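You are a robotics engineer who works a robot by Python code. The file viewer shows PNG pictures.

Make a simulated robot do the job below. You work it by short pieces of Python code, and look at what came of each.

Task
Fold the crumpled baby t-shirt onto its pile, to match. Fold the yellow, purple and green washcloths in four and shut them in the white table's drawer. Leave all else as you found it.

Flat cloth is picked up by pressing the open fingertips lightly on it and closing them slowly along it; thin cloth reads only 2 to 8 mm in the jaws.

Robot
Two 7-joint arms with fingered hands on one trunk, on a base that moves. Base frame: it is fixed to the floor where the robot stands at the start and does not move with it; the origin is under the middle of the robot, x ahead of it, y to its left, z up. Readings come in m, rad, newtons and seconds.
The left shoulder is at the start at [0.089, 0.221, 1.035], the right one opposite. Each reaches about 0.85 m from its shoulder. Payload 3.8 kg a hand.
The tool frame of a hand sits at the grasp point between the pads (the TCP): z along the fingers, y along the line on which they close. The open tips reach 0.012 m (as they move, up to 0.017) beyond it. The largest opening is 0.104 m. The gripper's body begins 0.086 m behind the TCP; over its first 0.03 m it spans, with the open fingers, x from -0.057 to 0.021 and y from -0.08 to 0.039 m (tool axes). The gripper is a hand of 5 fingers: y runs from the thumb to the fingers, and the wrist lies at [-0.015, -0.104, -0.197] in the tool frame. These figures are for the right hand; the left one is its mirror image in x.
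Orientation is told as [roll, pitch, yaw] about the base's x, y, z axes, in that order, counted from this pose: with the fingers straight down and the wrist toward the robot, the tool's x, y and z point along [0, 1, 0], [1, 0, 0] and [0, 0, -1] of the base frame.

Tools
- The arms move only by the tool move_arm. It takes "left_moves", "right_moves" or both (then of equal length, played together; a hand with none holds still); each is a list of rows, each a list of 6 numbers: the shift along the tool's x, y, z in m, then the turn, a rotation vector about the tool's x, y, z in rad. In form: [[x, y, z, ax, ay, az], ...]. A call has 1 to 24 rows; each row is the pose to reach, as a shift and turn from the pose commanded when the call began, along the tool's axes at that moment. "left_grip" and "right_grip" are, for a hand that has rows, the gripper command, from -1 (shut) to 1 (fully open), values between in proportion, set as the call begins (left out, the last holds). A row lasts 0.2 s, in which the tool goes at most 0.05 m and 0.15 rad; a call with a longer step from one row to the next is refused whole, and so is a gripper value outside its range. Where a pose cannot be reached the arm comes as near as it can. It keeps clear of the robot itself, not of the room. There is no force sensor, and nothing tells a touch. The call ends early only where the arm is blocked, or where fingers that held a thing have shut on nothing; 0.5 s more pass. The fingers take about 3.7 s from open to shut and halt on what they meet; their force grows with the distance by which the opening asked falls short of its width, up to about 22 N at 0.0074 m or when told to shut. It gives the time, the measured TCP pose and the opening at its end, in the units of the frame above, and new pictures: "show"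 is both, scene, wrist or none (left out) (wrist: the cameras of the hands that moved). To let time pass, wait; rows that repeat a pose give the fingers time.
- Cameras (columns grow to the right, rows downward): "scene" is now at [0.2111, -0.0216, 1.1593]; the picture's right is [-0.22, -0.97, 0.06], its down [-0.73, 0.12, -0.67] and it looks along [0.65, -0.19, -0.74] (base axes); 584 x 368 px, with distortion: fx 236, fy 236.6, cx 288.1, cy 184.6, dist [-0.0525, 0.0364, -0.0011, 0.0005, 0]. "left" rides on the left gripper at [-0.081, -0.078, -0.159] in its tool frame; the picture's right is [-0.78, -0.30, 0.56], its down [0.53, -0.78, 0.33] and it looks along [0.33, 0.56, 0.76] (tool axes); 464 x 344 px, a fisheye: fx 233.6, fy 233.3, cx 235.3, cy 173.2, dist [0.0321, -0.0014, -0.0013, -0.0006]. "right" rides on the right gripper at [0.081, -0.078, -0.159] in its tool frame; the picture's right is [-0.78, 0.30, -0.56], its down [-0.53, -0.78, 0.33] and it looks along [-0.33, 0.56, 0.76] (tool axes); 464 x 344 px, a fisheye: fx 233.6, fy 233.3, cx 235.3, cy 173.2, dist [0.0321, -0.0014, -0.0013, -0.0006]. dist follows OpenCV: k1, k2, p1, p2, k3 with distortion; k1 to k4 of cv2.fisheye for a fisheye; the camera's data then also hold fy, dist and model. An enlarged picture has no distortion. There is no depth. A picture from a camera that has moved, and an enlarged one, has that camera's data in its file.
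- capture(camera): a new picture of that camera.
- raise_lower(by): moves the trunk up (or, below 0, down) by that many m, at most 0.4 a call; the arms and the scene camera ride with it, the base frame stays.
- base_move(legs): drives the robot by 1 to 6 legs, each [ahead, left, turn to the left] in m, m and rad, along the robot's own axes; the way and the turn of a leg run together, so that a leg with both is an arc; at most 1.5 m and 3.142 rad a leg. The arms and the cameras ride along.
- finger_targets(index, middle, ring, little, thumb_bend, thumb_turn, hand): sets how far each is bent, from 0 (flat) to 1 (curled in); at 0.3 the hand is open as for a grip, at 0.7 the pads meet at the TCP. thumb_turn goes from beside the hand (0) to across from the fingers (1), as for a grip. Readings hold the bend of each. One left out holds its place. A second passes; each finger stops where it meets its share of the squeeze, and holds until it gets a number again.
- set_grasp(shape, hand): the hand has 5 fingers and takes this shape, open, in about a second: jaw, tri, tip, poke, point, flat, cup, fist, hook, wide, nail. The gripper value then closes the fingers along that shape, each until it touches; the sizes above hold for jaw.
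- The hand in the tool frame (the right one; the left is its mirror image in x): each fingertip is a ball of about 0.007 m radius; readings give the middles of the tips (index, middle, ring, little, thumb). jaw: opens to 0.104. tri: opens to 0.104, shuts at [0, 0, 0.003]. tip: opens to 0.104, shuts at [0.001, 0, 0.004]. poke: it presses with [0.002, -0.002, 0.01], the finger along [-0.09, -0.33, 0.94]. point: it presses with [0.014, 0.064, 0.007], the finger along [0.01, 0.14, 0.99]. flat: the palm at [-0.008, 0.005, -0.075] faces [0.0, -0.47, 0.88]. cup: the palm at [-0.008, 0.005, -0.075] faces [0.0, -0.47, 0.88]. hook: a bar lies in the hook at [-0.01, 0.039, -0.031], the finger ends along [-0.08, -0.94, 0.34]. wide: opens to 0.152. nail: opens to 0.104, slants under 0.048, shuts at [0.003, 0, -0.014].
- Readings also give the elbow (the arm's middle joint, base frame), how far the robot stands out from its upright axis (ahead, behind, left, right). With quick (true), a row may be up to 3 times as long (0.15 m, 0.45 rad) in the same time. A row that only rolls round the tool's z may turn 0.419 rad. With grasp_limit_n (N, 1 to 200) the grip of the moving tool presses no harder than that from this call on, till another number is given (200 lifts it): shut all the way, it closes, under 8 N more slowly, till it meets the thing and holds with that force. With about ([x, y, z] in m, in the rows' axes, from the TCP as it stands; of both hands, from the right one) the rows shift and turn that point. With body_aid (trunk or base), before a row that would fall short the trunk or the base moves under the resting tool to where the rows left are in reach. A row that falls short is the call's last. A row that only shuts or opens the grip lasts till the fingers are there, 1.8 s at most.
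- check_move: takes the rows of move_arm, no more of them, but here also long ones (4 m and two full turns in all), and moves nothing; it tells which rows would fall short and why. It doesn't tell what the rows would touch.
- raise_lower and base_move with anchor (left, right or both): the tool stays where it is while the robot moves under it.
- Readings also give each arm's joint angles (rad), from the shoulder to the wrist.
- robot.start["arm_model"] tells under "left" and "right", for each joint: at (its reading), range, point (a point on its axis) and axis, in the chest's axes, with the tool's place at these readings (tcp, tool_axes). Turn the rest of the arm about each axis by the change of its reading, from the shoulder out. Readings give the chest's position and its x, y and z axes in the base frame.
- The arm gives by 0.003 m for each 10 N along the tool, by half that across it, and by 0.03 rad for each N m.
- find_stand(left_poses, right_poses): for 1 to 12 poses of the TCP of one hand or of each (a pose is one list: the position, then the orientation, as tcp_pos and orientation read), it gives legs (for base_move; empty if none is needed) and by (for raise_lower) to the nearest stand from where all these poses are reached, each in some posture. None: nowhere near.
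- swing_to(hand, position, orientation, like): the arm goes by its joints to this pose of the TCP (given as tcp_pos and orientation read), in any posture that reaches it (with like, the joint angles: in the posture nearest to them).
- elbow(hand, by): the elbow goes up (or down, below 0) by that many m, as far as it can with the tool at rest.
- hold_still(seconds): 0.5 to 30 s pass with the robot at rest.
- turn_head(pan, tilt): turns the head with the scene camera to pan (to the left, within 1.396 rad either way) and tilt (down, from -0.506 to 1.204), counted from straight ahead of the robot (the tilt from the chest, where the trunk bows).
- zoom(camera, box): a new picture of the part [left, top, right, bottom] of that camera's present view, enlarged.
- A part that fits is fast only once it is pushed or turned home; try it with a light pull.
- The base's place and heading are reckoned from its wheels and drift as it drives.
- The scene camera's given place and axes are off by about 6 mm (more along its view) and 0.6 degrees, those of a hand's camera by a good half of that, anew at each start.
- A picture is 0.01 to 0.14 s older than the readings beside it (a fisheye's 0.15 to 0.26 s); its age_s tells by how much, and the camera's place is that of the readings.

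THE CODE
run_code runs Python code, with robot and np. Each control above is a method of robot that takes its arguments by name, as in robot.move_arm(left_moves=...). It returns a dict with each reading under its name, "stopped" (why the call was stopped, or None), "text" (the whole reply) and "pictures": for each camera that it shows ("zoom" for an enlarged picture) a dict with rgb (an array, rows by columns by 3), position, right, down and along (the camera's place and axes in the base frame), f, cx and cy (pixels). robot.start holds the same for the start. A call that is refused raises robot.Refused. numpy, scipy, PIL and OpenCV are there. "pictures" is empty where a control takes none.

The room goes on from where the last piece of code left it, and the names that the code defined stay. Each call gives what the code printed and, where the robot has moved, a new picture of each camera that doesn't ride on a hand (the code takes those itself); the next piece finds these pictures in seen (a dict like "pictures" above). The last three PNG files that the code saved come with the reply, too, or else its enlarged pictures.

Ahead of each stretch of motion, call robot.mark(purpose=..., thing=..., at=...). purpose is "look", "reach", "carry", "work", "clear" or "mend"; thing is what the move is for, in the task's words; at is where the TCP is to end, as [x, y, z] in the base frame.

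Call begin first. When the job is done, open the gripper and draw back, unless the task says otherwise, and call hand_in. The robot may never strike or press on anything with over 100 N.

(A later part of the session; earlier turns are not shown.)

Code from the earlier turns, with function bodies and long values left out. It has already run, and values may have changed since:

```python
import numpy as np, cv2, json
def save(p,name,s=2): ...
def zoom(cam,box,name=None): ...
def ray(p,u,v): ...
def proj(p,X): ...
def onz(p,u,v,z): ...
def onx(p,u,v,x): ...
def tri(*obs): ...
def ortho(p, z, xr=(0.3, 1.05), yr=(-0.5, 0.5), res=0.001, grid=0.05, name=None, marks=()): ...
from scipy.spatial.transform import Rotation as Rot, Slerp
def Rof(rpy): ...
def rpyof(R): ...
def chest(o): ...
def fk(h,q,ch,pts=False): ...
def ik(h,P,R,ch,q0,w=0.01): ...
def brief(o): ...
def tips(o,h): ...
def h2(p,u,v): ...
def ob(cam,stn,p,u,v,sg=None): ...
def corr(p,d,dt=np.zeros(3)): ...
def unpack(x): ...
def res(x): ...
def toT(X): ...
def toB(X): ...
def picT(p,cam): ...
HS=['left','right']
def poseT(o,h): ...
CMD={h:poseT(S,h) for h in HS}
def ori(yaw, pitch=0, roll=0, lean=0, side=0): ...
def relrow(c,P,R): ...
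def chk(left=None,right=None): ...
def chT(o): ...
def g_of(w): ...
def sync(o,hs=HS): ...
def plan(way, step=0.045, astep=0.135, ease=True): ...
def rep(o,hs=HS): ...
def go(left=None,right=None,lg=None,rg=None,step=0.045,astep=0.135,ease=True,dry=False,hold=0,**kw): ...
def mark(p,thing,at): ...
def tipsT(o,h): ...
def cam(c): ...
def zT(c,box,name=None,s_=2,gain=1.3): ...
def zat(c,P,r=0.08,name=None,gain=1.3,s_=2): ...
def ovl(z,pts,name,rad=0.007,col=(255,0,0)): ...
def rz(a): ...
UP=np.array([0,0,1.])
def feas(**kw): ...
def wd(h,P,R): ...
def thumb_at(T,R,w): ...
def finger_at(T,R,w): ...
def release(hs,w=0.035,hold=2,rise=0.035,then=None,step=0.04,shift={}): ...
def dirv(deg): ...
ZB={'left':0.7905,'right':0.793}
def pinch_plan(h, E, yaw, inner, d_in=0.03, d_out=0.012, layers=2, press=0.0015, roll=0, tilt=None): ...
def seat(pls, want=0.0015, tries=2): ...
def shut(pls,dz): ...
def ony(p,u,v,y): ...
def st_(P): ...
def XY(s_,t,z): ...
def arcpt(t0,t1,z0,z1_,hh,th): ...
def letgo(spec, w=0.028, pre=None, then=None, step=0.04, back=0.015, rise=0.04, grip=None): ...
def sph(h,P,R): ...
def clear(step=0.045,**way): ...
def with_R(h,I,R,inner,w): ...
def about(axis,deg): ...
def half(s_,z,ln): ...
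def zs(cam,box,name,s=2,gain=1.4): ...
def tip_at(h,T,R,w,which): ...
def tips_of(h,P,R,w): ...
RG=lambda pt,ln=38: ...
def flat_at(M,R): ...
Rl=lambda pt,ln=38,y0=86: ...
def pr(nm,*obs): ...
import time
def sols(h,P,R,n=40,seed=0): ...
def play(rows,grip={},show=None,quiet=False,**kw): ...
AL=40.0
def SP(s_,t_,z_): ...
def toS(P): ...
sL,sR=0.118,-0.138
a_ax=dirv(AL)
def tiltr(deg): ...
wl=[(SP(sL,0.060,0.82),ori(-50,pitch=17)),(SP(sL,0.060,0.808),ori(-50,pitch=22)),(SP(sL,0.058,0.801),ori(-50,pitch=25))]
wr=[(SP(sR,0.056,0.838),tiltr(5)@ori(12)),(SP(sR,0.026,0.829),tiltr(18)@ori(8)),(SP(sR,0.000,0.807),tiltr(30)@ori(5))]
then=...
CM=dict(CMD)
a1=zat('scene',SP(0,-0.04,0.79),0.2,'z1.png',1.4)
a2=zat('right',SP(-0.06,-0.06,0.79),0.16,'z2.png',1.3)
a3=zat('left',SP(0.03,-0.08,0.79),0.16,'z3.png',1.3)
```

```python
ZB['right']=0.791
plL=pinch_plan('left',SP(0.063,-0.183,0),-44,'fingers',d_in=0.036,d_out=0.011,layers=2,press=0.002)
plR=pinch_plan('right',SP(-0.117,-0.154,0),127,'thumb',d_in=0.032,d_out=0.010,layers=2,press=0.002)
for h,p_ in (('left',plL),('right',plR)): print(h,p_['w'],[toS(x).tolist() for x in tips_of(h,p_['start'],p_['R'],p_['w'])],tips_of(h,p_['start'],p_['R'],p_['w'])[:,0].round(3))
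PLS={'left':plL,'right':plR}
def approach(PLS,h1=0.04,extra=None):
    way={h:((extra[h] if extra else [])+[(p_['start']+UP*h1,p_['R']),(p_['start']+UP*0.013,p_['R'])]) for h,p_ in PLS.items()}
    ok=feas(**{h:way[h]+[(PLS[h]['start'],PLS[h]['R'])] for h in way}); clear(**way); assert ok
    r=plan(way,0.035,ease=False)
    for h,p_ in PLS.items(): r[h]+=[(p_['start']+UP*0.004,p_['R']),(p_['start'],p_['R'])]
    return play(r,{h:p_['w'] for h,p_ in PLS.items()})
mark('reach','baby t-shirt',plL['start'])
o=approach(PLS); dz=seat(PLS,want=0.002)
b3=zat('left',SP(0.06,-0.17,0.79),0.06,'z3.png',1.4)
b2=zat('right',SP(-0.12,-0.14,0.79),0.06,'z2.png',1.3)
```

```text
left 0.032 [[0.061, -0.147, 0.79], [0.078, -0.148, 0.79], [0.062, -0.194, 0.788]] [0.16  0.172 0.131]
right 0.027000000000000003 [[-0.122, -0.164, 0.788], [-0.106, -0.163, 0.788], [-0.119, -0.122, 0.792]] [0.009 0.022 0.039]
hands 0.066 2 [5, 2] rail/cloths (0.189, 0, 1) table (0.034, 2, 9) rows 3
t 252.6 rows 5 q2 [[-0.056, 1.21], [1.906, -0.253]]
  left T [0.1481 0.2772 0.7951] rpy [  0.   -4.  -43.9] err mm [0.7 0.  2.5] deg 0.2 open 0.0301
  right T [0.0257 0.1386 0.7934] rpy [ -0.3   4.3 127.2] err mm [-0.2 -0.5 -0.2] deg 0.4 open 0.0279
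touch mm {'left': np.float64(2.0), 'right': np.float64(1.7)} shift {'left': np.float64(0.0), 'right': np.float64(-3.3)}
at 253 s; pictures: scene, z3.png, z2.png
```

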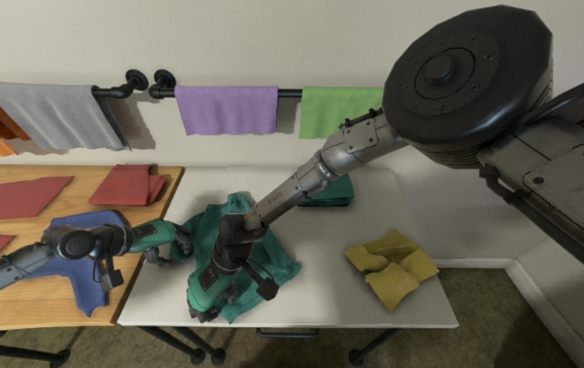

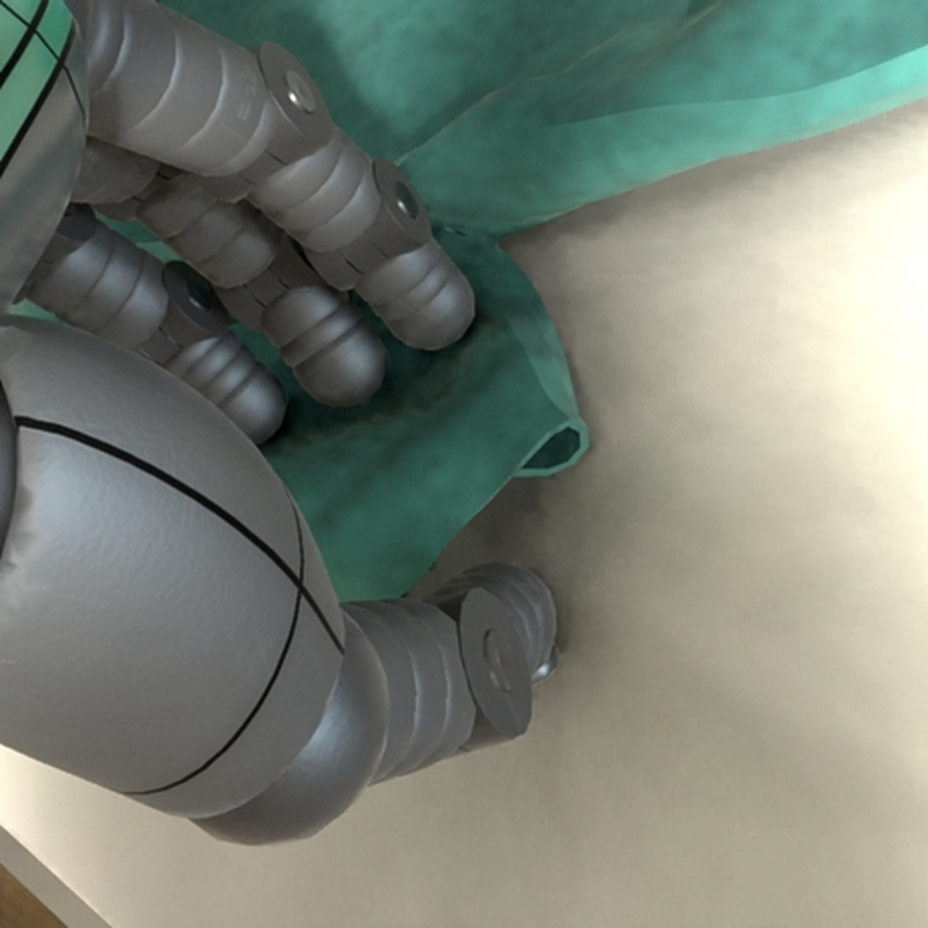

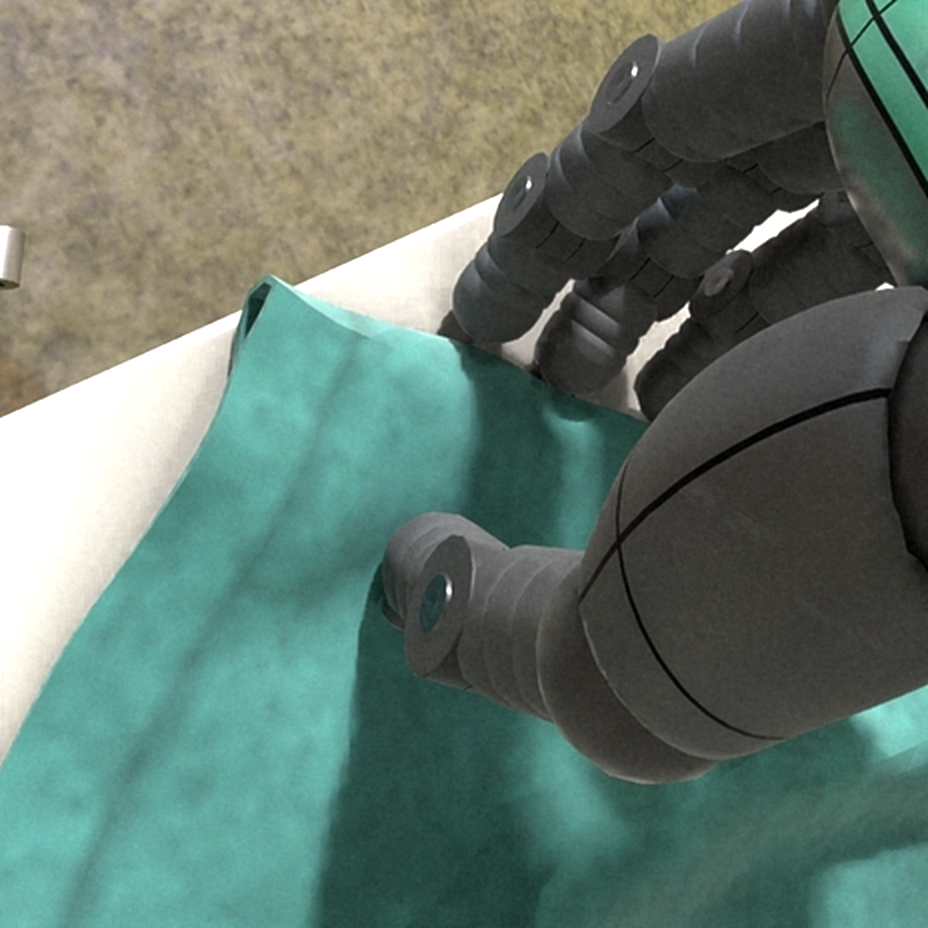

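```python
mark('work','baby t-shirt',SP(0.063,0.005,0.81))
o=shut(PLS,dz)
PL,RL=CMD['left']; PR,RR=CMD['right']; print(toS(PL),toS(PR))
ax_f=dirv(AL-3.2)
def tl(deg): return Rot.from_rotvec(ax_f*np.radians(deg)).as_matrix()   # fingers toward -t
def arc(s_,t0,R_,ang,z0=0.79,k=1.0): return SP(s_,t0-R_*np.cos(np.radians(ang)),z0+k*R_*np.sin(np.radians(ang))+0.008*abs(np.cos(np.radians(ang))))
sl,sr=toS(PL)[0],toS(PR)[0]
wl=[(arc(sl,-0.082,0.080,15),RL),(arc(sl,-0.082,0.088,45),RL),(arc(sl,-0.082,0.088,85,k=0.97),tl(8)@RL)]
wr=[(arc(sr,-0.092,0.038,15),RR),(arc(sr,-0.092,0.038,45),RR),(arc(sr,-0.092,0.037,85,k=0.97),tl(8)@RR)]
print([toS(w[0]).tolist() for w in wl],[toS(w[0]).tolist() for w in wr]); assert feas(left=wl,right=wr)
o=go(left=wl,right=wr,step=0.02)
a1=zat('scene',SP(0,-0.04,0.79),0.2,'z1.png',1.4)
a2=zat('right',SP(-0.04,-0.06,0.80),0.14,'z2.png',1.3)
a3=zat('left',SP(0.02,-0.08,0.81),0.14,'z3.png',1.3)
```

```text
t 255.3 rows 8 q2 [[0.019, 1.15], [1.859, -0.162]]
  left T [0.1596 0.2661 0.7951] rpy [  0.   -4.  -43.9] err mm [0.6 0.1 1.4] deg 0.2 open 0.0
  right T [0.0344 0.1274 0.7927] rpy [ -0.1   4.5 127. ] err mm [ 0.4 -0.9  1.4] deg 0.2 open 0.0
left [-0.0069  0.002   0.0035  0.01    0.0033  0.004   0.0005 -0.0105  0.004 ]
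right [ 0.0076  0.0047  0.006  -0.0114  0.0006  0.0045  0.0008 -0.0082  0.0036]
[ 0.066 -0.155  0.794] [-0.118 -0.13   0.791]
[[0.066, -0.159, 0.818], [0.066, -0.144, 0.858], [0.066, -0.09, 0.876]] [[-0.118, -0.129, 0.808], [-0.118, -0.119, 0.823], [-0.118, -0.095, 0.826]]
t 257.5 rows 8 q2 [[0.457, 0.972], [1.719, 0.159]]
  left T [0.2016 0.2163 0.8753] rpy [  1.6   4.  -43.8] err mm [ 0.7  0.1 -0.4] deg 0.4 open 0.0
  right T [0.0566 0.1009 0.8261] rpy [ -0.2  -3.7 127.2] err mm [ 0.2 -1.2 -0.4] deg 0.2 open 0.0
at 258 s; pictures: scene, z1.png, z2.png, z3.png
```

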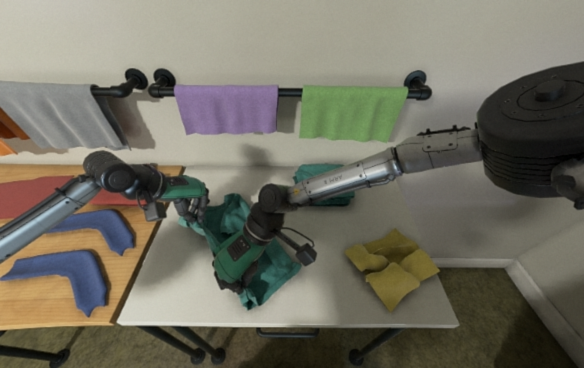

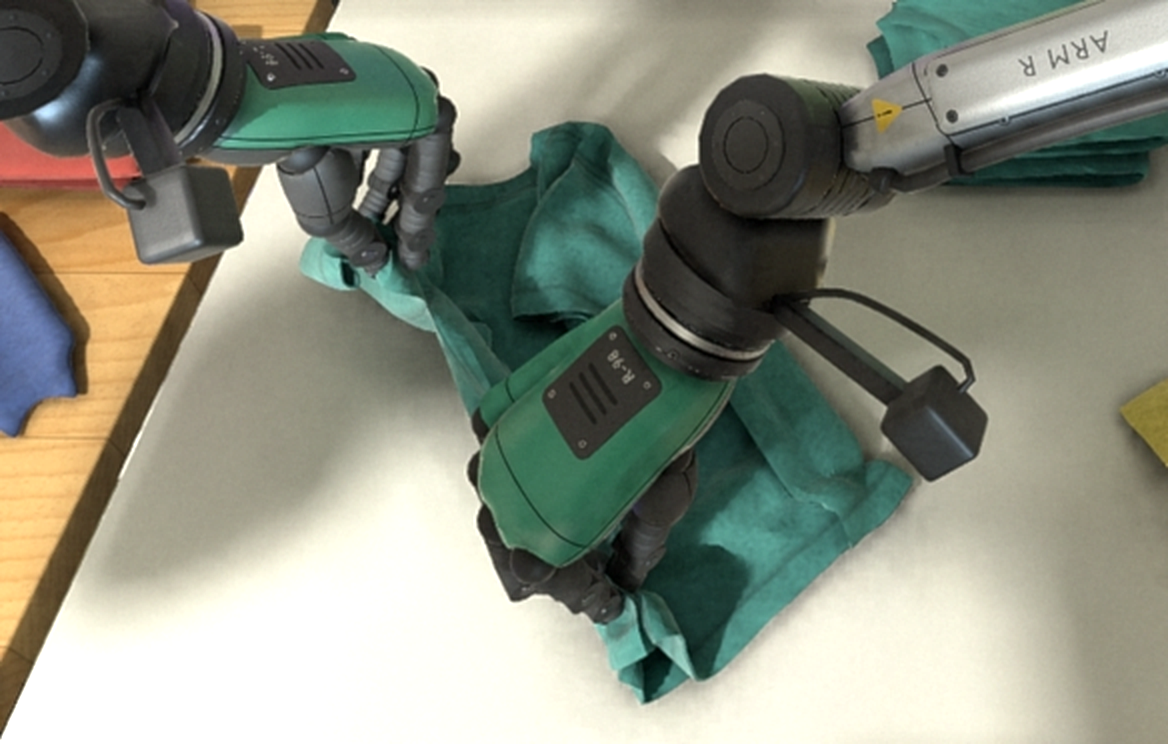

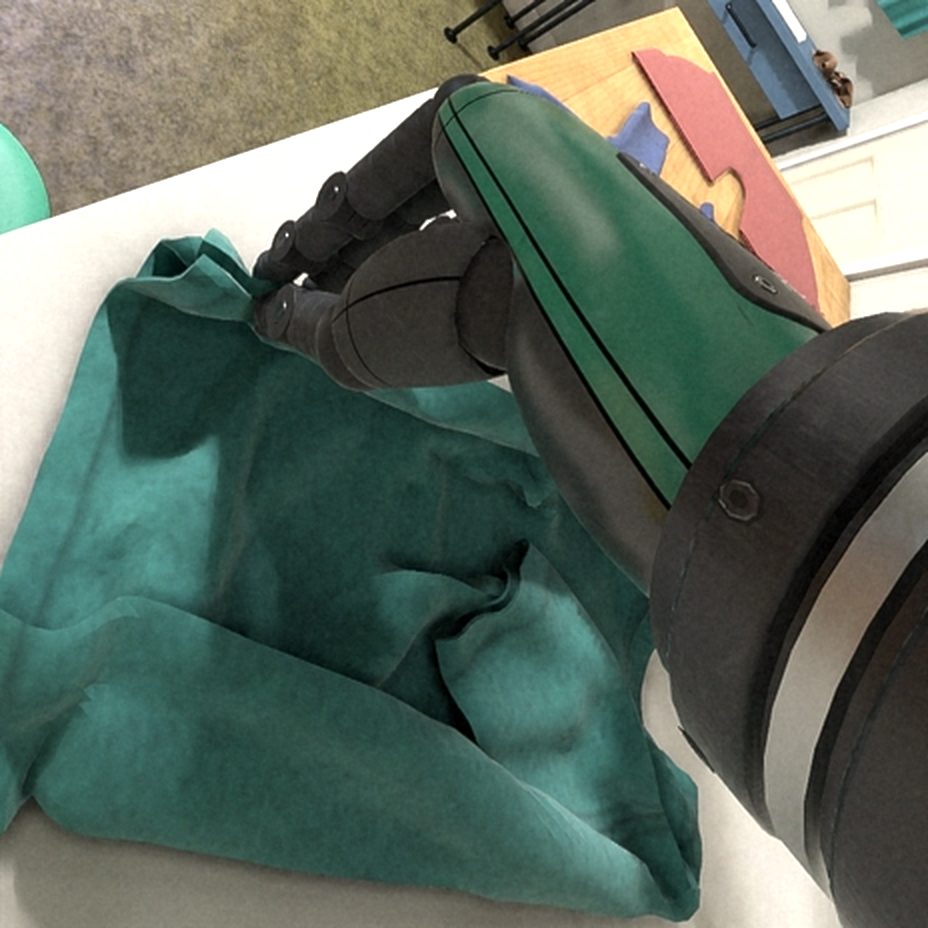

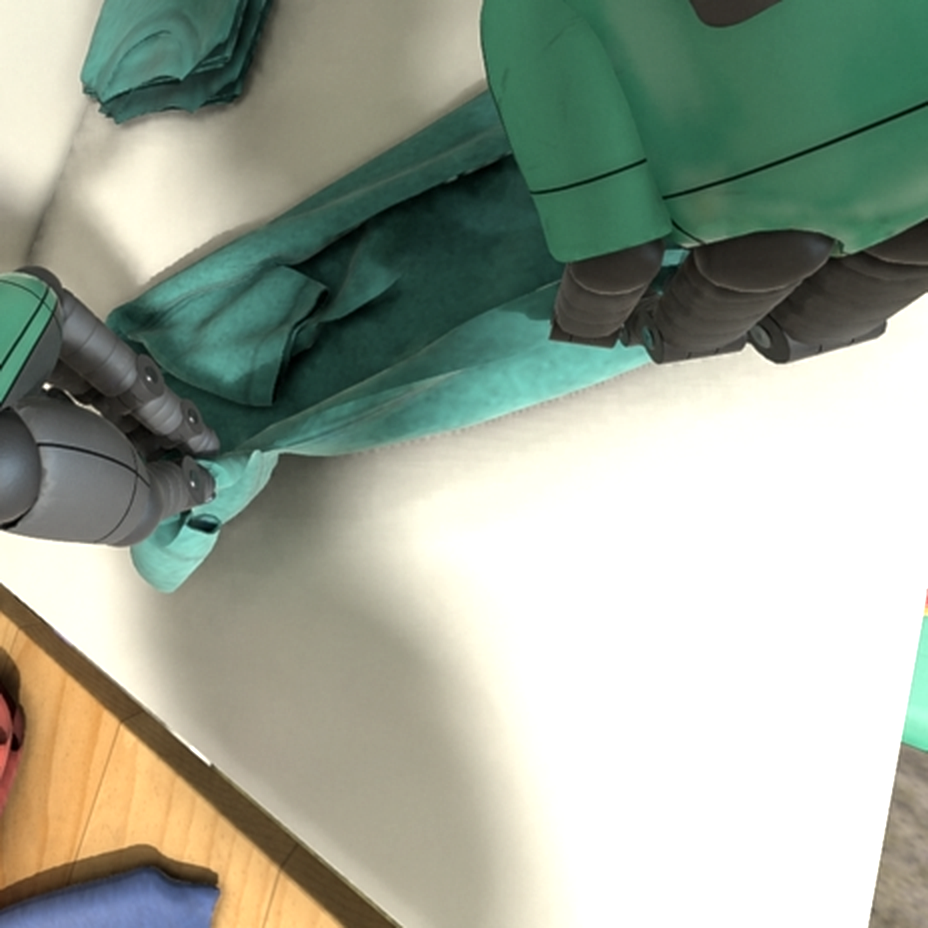

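```python
wl=[(arc(sl,-0.082,0.088,120,k=0.95),tl(18)@RL),(arc(sl,-0.082,0.088,150,k=0.98),tl(26)@RL),(SP(sl,0.004,0.812),tl(30)@RL)]
wr=[(arc(sr,-0.092,0.037,120,k=0.97),tl(18)@RR),(arc(sr,-0.092,0.037,150,k=0.97),tl(26)@RR),(SP(sr,-0.056,0.803),tl(30)@RR)]
clear(left=wl,right=wr); assert feas(left=wl,right=wr)
o=go(left=wl,right=wr,step=0.02,astep=0.1)
a1=zat('scene',SP(0,-0.02,0.79),0.19,'z1.png',1.4)
a2=zat('right',SP(-0.04,-0.04,0.80),0.14,'z2.png',1.3)
a3=zat('left',SP(0.02,-0.04,0.80),0.14,'z3.png',1.3)
```

```text
hands 0.053 3 [5, 2] rail/cloths (0.07, 2, 2) table (0.024, 3, 15) rows 4
t 259.6 rows 8 q2 [[0.871, 0.463], [1.34, 0.347]]
  left T [0.2612 0.1445 0.8123] rpy [  5.3  25.7 -42.7] err mm [0.1 0.1 0.3] deg 0.2 open 0.0
  right T [0.0822 0.0717 0.8036] rpy [ -0.3 -25.7 127.2] err mm [ 0.6 -0.3  0.6] deg 0.2 open 0.0
at 261 s; pictures: scene, z1.png, z2.png, z3.png
```

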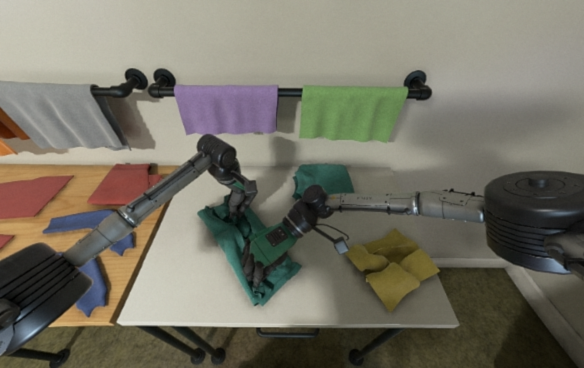

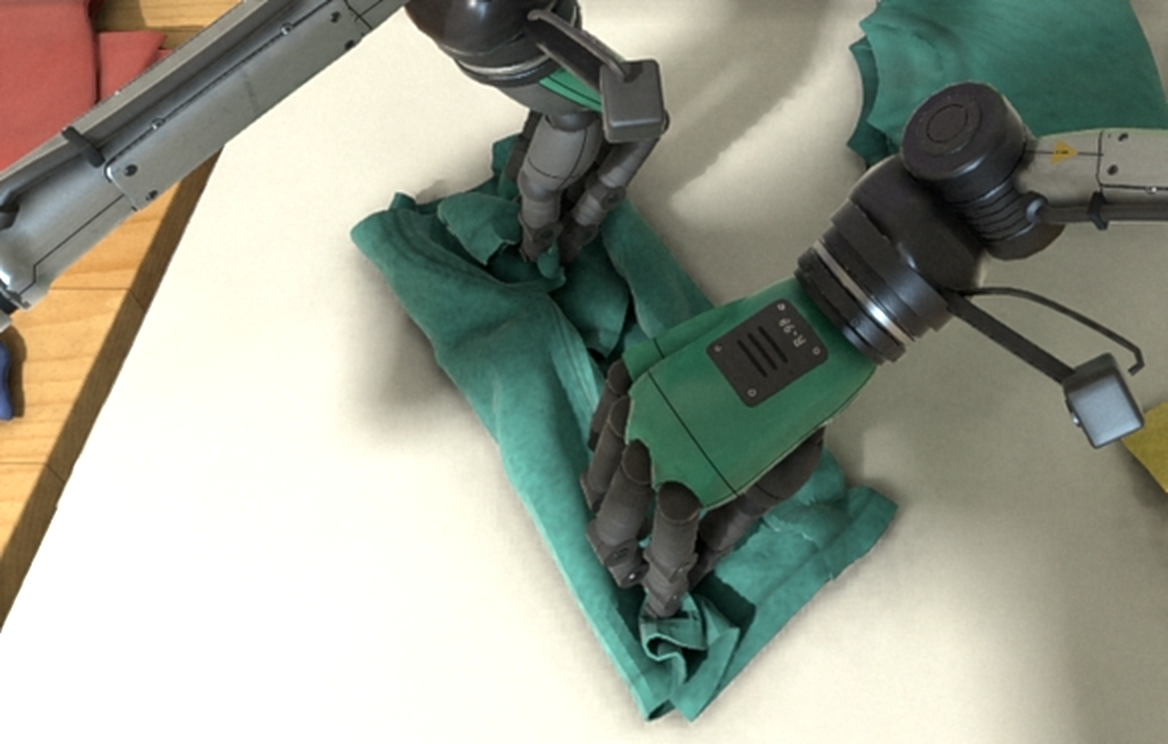

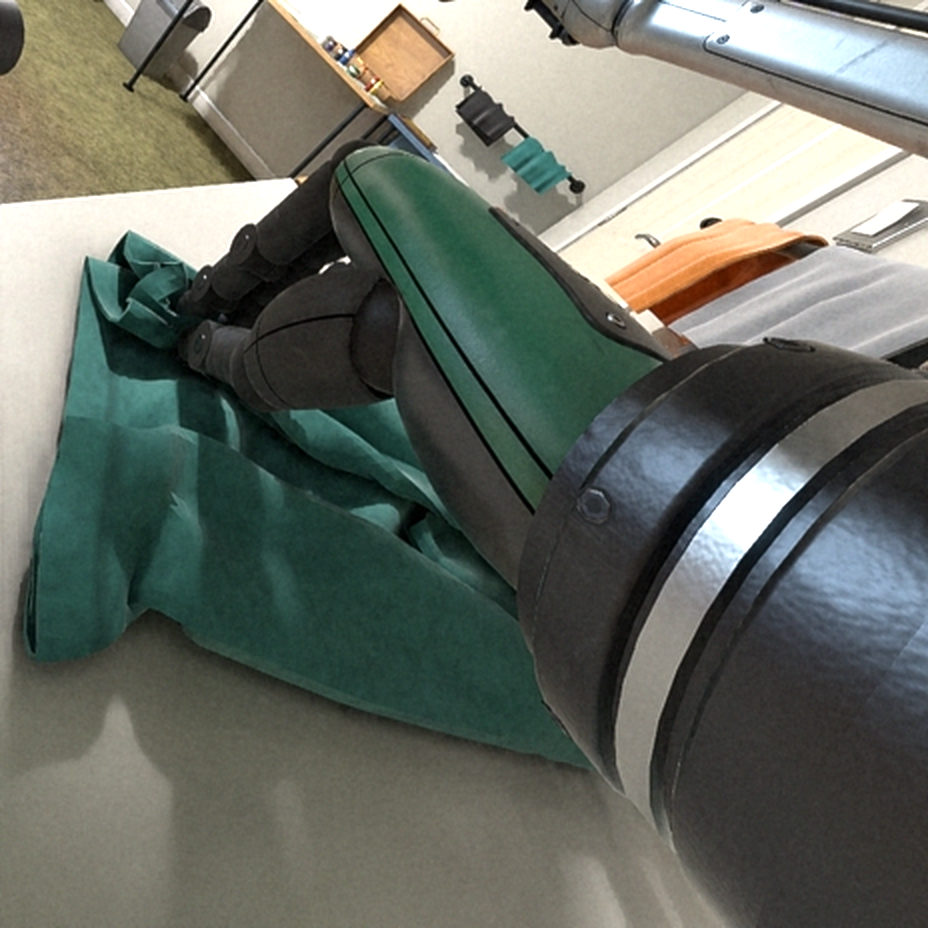

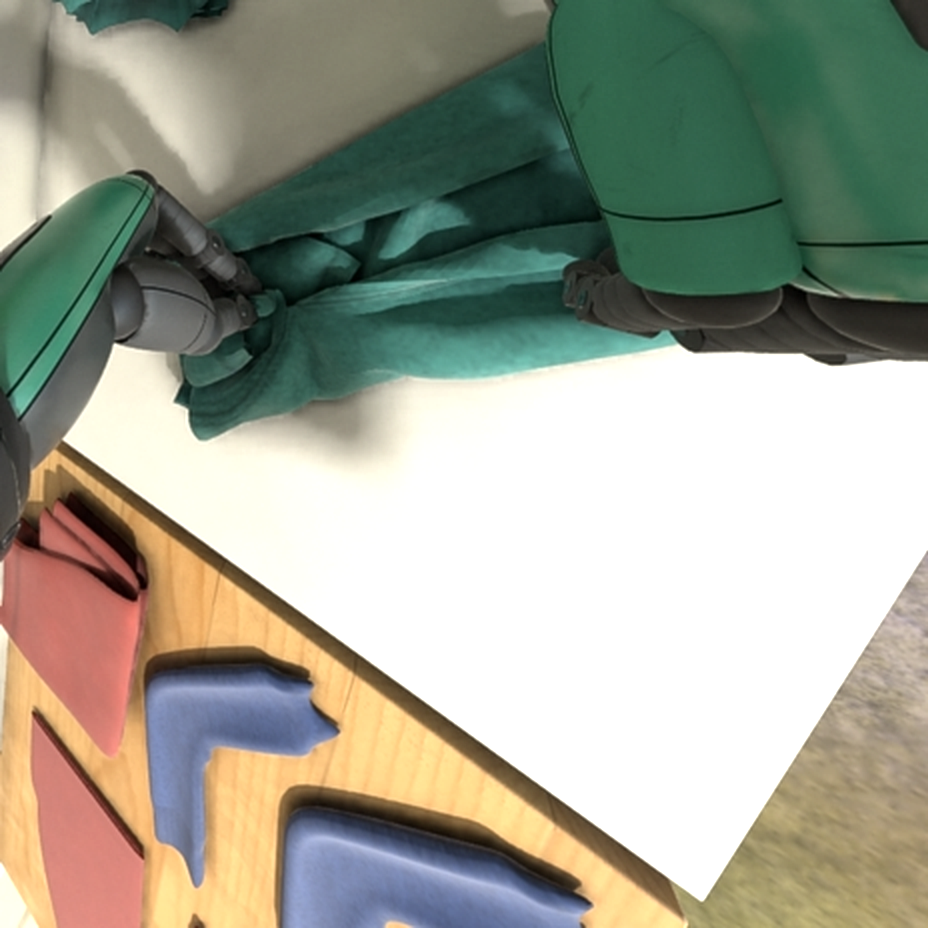

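```python
print(toS(pr('sh corner',(a1,352,237),(a3,203,438))))
for uv,z_ in (((440,365),0.79),((500,460),0.79),((575,600),0.79),((650,718),0.795),((695,720),0.787),((897,505),0.795),((715,305),0.79),((630,200),0.795)): print(uv,toS(onz(a1,*uv,z_)))
for uv in ((400,378),(500,372),(670,345)): print(uv,toS(onz(a3,*uv,0.79)))
```

```text
sh corner [0.271 0.259 0.798] [1.2 1.2]
[ 0.147 -0.077  0.798]
(440, 365) [ 0.05  -0.077  0.79 ]
(500, 460) [-0.015 -0.079  0.79 ]
(575, 600) [-0.093 -0.087  0.79 ]
(650, 718) [-0.156 -0.089  0.795]
(695, 720) [-0.166 -0.074  0.787]
(897, 505) [-0.153  0.049  0.795]
(715, 305) [-0.009  0.05   0.79 ]
(630, 200) [0.074 0.053 0.795]
(400, 378) [ 0.01  -0.076  0.79 ]
(500, 372) [-0.033 -0.085  0.79 ]
(670, 345) [-0.091 -0.09   0.79 ]
at 261 s; pictures: none, as the robot has not moved
```

```python
mark('reach','baby t-shirt',SP(0.125,-0.06,0.87))
then={'left':[(SP(0.09,-0.03,0.885),ori(-70,pitch=15)),(SP(0.115,-0.09,0.875),ori(-115,pitch=8))],
      'right':[(SP(-0.04,0.02,0.88),ori(90,pitch=-18)),(SP(0.085,0.05,0.87),ori(45,pitch=-12))]}
CM=dict(CMD)
for h in HS: CMD[h]=(CMD[h][0]+UP*0.04+dirv(AL-90)*0.025,CMD[h][1])
clear(**then); CMD.update(CM); print(feas(**then),[wd(h,*then[h][-1]) for h in HS])
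o=letgo({'left':('fingers',dirv(AL-90)),'right':('thumb',dirv(AL-90))},w=0.026,then=then,back=0.016,grip=0.03)
a1=zat('scene',SP(0,-0.02,0.79),0.19,'z1.png',1.4)
a2=zat('right',SP(0.06,-0.01,0.80),0.12,'z2.png',1.4)
a3=zat('left',SP(0.03,-0.02,0.80),0.16,'z3.png',1.3)
```

```text
hands 0.021 7 [1, 1] rail/cloths (0.046, 0, 2) table (0.07, 0, 15) rows 12
True [0.532, 0.525]
t 265.7 rows 18 q2 [[0.913, 0.681], [1.967, -0.124]]
  left T [0.2386 0.2481 0.8745] rpy [   0.3    7.8 -114.8] err mm [ 0.3  0.2 -0.5] deg 0.4 open 0.0302
  right T [0.3046 0.1212 0.8695] rpy [  0.2 -11.9  45.2] err mm [-0.7 -0.1 -0.5] deg 0.3 open 0.0294
at 266 s; pictures: scene, z1.png, z2.png, z3.png
```

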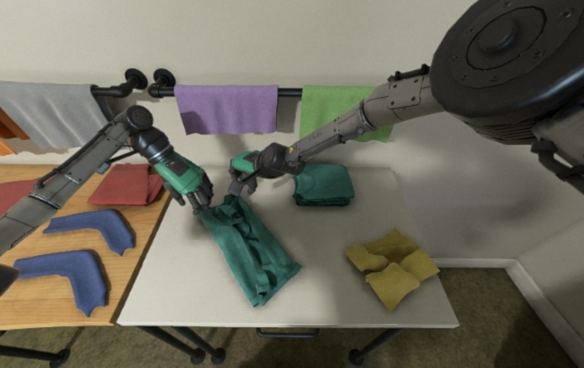

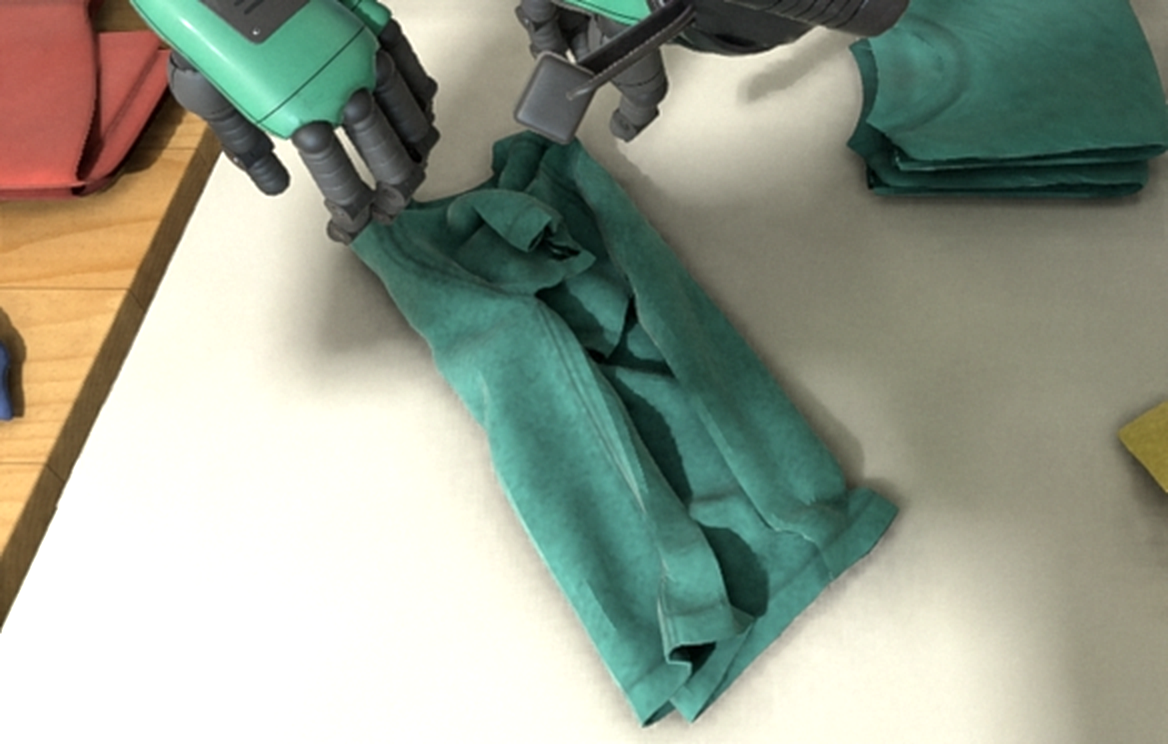

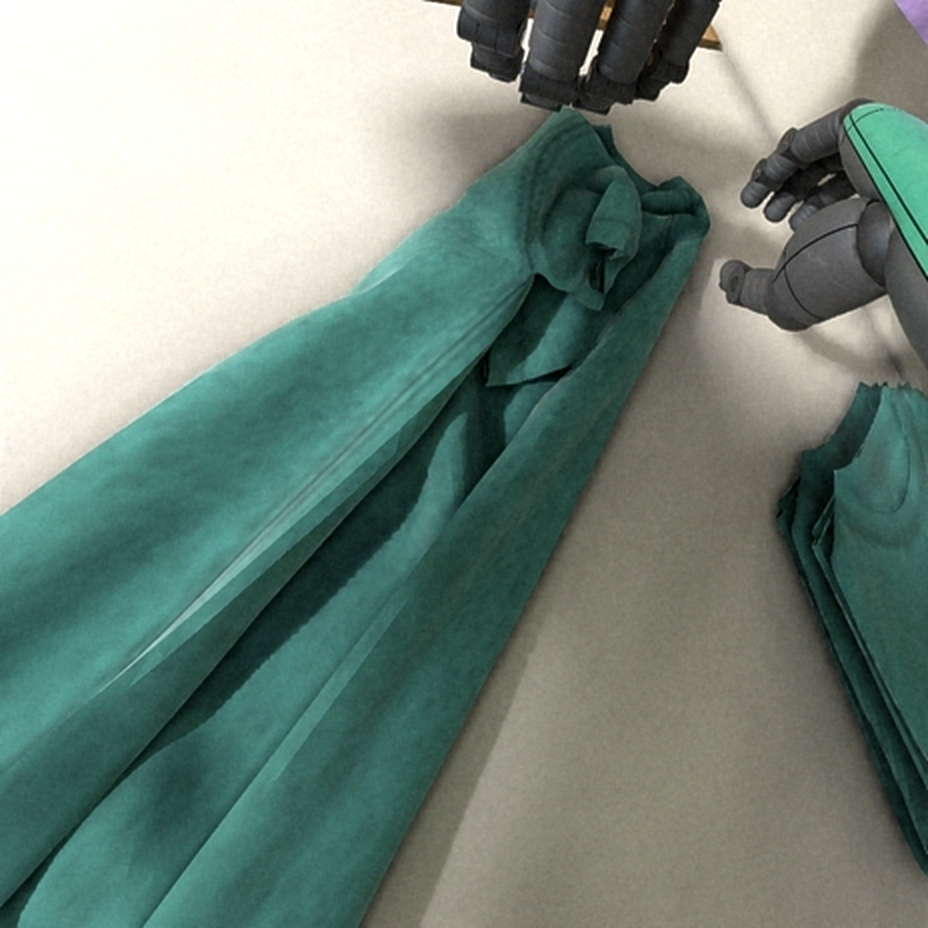

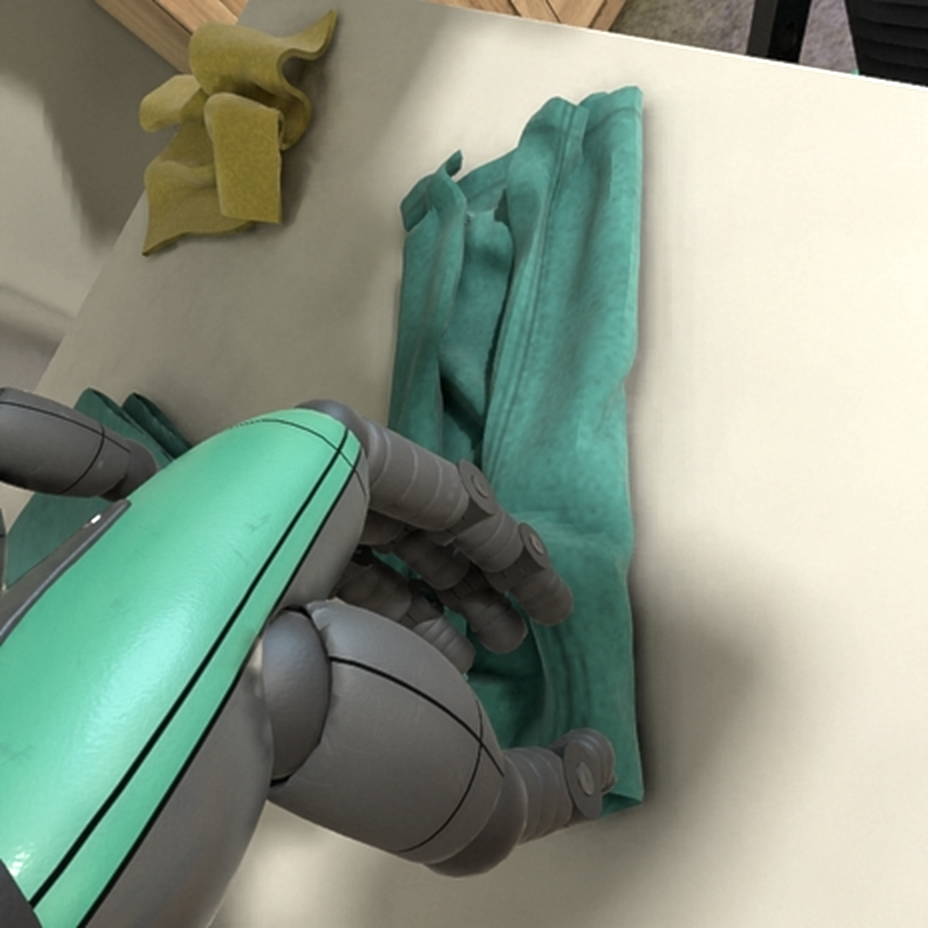

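```python
print('L corner',toS(pr('',(a3,642,803),(a2,563,108))))
print('lump',toS(pr('',(a1,530,250),(a2,615,248))))
print('hem ridge',toS(pr('',(a1,752,620),(a3,555,98))))
b2=zat('right',SP(0.13,0.02,0.795),0.05,'z2.png',1.8)
b3=zat('left',SP(0.13,-0.06,0.795),0.05,'z3.png',1.5)
b1=zat('scene',SP(0.12,0.0,0.795),0.065,'z1.png',1.7)
```

```text
[0.273 0.264 0.783] [3.3 3.3]
L corner [ 0.152 -0.08   0.783]
 [0.267 0.157 0.792] [5.2 5.2]
lump [ 0.079 -0.002  0.792]
 [0.059 0.038 0.803] [10. 10.]
hem ridge [-0.157 -0.045  0.803]
at 266 s; pictures: z2.png, z3.png, z1.png
```

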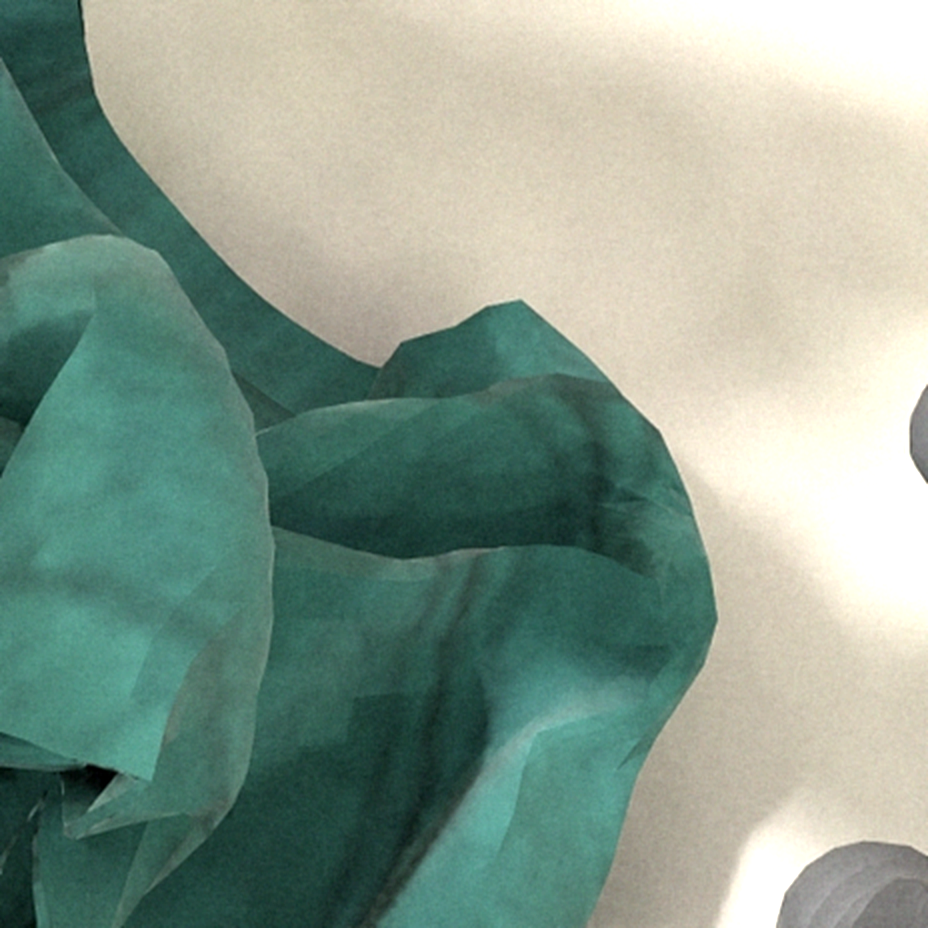

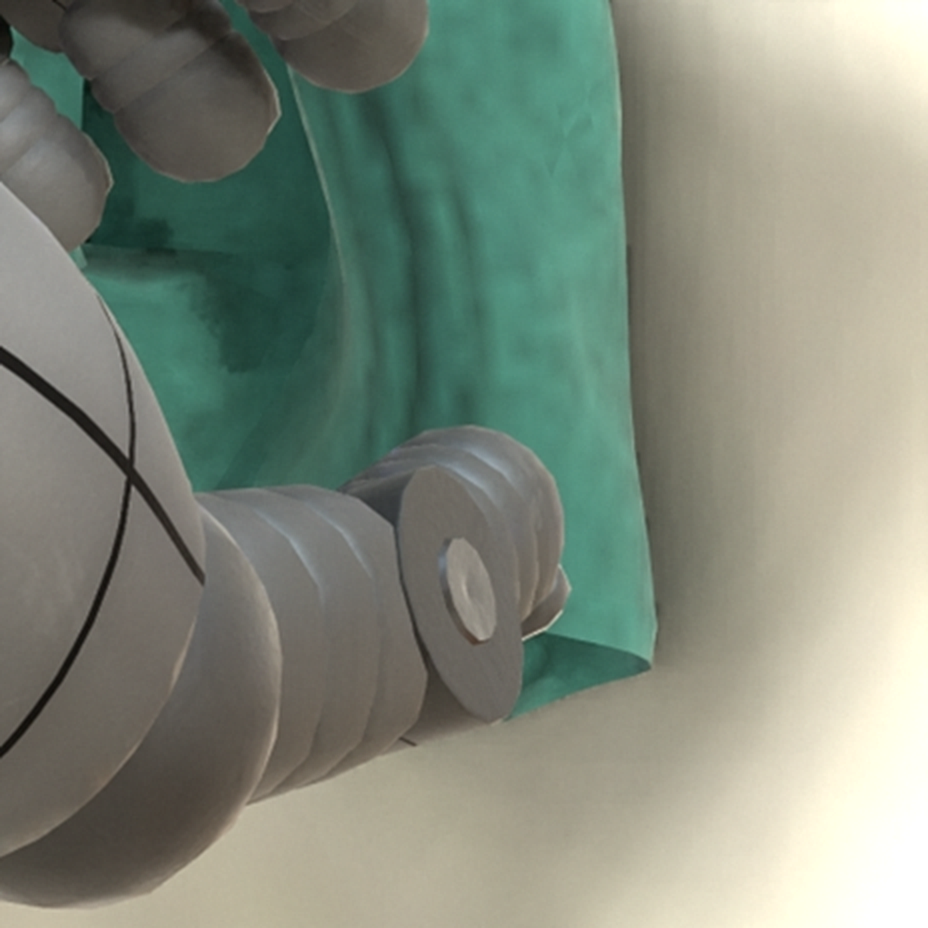

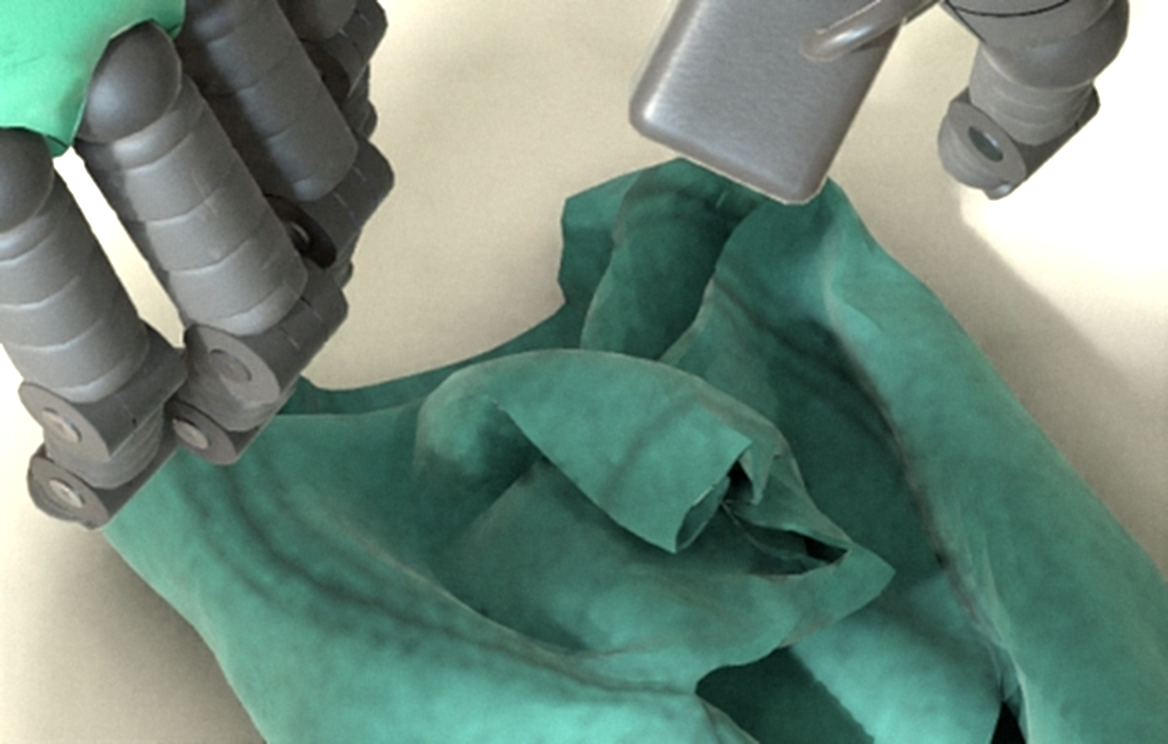

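```python
for uv in ((520,300),(600,378),(660,435),(716,620),(630,765)): print('R',uv,toS(onz(b2,*uv,0.795)))
print('collar R',toS(pr('',(b2,520,300),(b1,567,200))))
print('cuff corner',toS(pr('',(b2,152,778),(b1,750,440))))
for uv in ((655,665),(505,720),(625,200)): print('L',uv,toS(onz(b3,*uv,0.792)))
for uv in ((680,158),(830,180)): print('Rs',uv,toS(onz(b1,*uv,0.797)))
a1=zat('scene',SP(0,-0.02,0.79),0.19,'z1.png',1.4)
for uv in ((648,726),(695,722),(835,580),(899,508)): print('hem',toS(onz(a1,*uv,0.789)))
```

```text
R (520, 300) [0.15  0.013 0.795]
R (600, 378) [0.148 0.026 0.795]
R (660, 435) [0.146 0.036 0.795]
R (716, 620) [0.128 0.052 0.795]
R (630, 765) [0.105 0.049 0.795]
 [0.314 0.183 0.822] [3.2 3.2]
collar R [0.132 0.008 0.822]
 [0.247 0.138 0.846] [1.3 1.3]
cuff corner [ 0.051 -0.     0.846]
L (655, 665) [ 0.154 -0.081  0.792]
L (505, 720) [ 0.16  -0.063  0.792]
L (625, 200) [ 0.104 -0.08   0.792]
Rs (680, 158) [0.154 0.036 0.797]
Rs (830, 180) [0.132 0.054 0.797]
hem [-0.156 -0.09   0.789]
hem [-0.167 -0.075  0.789]
hem [-0.159  0.007  0.789]
hem [-0.152  0.051  0.789]
at 266 s; pictures: z1.png
```

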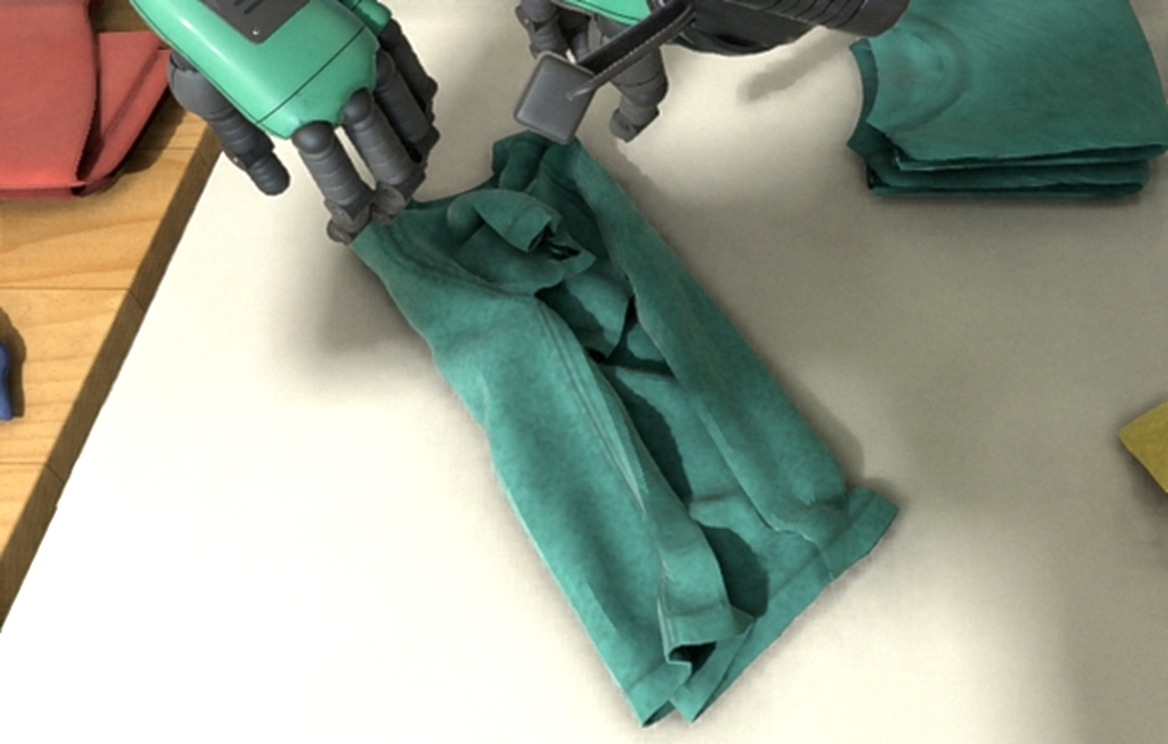

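```python
plL=pinch_plan('left',SP(0.158,-0.066,0),-128,'fingers',d_in=0.038,d_out=0.011,layers=3,press=0.002)
plR=pinch_plan('right',SP(0.144,0.039,0),38,'thumb',d_in=0.036,d_out=0.012,layers=2,press=0.002,tilt=2.5)
PLS={'left':plL,'right':plR}
for h,p_ in PLS.items(): print(h,p_['w'],[toS(x).tolist() for x in tips_of(h,p_['start'],p_['R'],p_['w'])],wd(h,p_['start'],p_['R']))
way={h:[(p_['start']+UP*0.03,p_['R']),(p_['start']-UP*0.003,p_['R']),p_['close'][-1]] for h,p_ in PLS.items()}
clear(**way); print(feas(**way))
def tA(deg): return Rot.from_rotvec(dirv(AL-90)*np.radians(deg)).as_matrix()
print((tA(30)@np.array([0,0,-1]))@dirv(AL))
```

```text
left 0.034 [[0.12, -0.064, 0.792], [0.123, -0.047, 0.792], [0.169, -0.068, 0.788]] 0.643
right 0.033 [[0.156, 0.033, 0.789], [0.156, 0.05, 0.789], [0.108, 0.038, 0.792]] 0.621
hands 0.02 4 [2, 2] rail/cloths (-0.024, 3, 4) table (0.022, 3, 9) rows 5
['left hand would fall short: row 3, 4, 5 (row 3: the arm is stretched; short by 0.004 m and 0.017 rad; the last pose is in reach with the trunk moved by -0.1 m; with body_aid the robot looks for a place from which the rows are in reach)']
False
0.4999999999999999
at 266 s; pictures: scene
```

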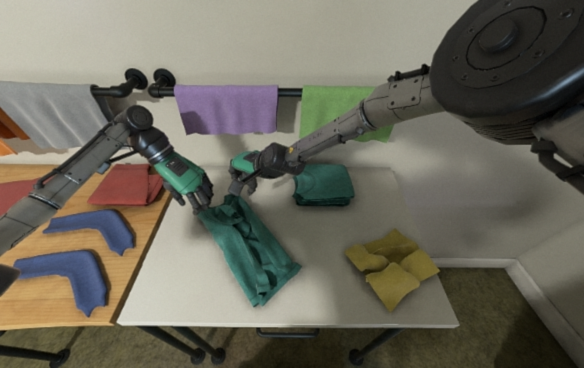

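```python
plL=pinch_plan('left',SP(0.158,-0.067,0),-118,'fingers',d_in=0.038,d_out=0.011,layers=3,press=0.002,roll=16,tilt=4)
PLS={'left':plL,'right':plR}
for h,p_ in PLS.items(): print(h,p_['w'],[toS(x).tolist() for x in tips_of(h,p_['start'],p_['R'],p_['w'])],wd(h,p_['start'],p_['R']))
way={h:[(p_['start']+UP*0.03,p_['R']),(p_['start']-UP*0.003,p_['R']),p_['close'][-1]] for h,p_ in PLS.items()}
clear(**way); print(feas(**way))
def halfway(h,P0,R0,s1,t1):
    s0,t0,_=toS(P0); sf=-0.002; Rr=s0-sf
    pts=[(0.97,0.25,0),(0.80,0.55,5),(0.40,0.83,12),(-0.05,0.88,20),(-0.45,0.72,28),(-0.80,0.40,35),(-1.0,0.17,38)]
    out=[]
    for c,k,tilt in pts:
        f_=(1-c)/2; s_=sf+Rr*c if c>0 else sf+(sf-s1)*c
        out.append((SP(s_,t0+(t1-t0)*f_,0.792+Rr*k),tA(tilt)@R0))
    return out
hw={'left':halfway('left',plL['close'][-1][0],plL['R'],-0.128,-0.075),'right':halfway('right',plR['close'][-1][0],plR['R'],-0.115,0.034)}
for h in HS: print([toS(w[0]).tolist() for w in hw[h]],[wd(h,*w) for w in hw[h]])
full={h:way[h]+hw[h] for h in HS}; clear(**full); print(feas(**full))
```

```text
left 0.034 [[0.12, -0.058, 0.791], [0.127, -0.043, 0.796], [0.168, -0.071, 0.79]] 0.589
right 0.033 [[0.156, 0.033, 0.789], [0.156, 0.05, 0.789], [0.108, 0.038, 0.792]] 0.621
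hands 0.032 4 [1, 7] rail/cloths (0.017, 2, 10) table (0.023, 3, 9) rows 5
True
[[0.126, -0.057, 0.825], [0.104, -0.059, 0.865], [0.051, -0.062, 0.902], [-0.008, -0.066, 0.908], [-0.059, -0.07, 0.887], [-0.103, -0.073, 0.845], [-0.128, -0.075, 0.814]] [0.565, 0.516, 0.438, 0.363, 0.311, 0.291, 0.294]
[[0.112, 0.038, 0.822], [0.092, 0.038, 0.857], [0.045, 0.037, 0.89], [-0.008, 0.036, 0.896], [-0.053, 0.035, 0.877], [-0.092, 0.034, 0.839], [-0.115, 0.034, 0.812]] [0.594, 0.551, 0.48, 0.413, 0.374, 0.369, 0.377]
hands 0.02 12 [2, 5] rail/cloths (0.018, 2, 10) table (0.02, 3, 9) rows 13
True
at 266 s; pictures: scene
```

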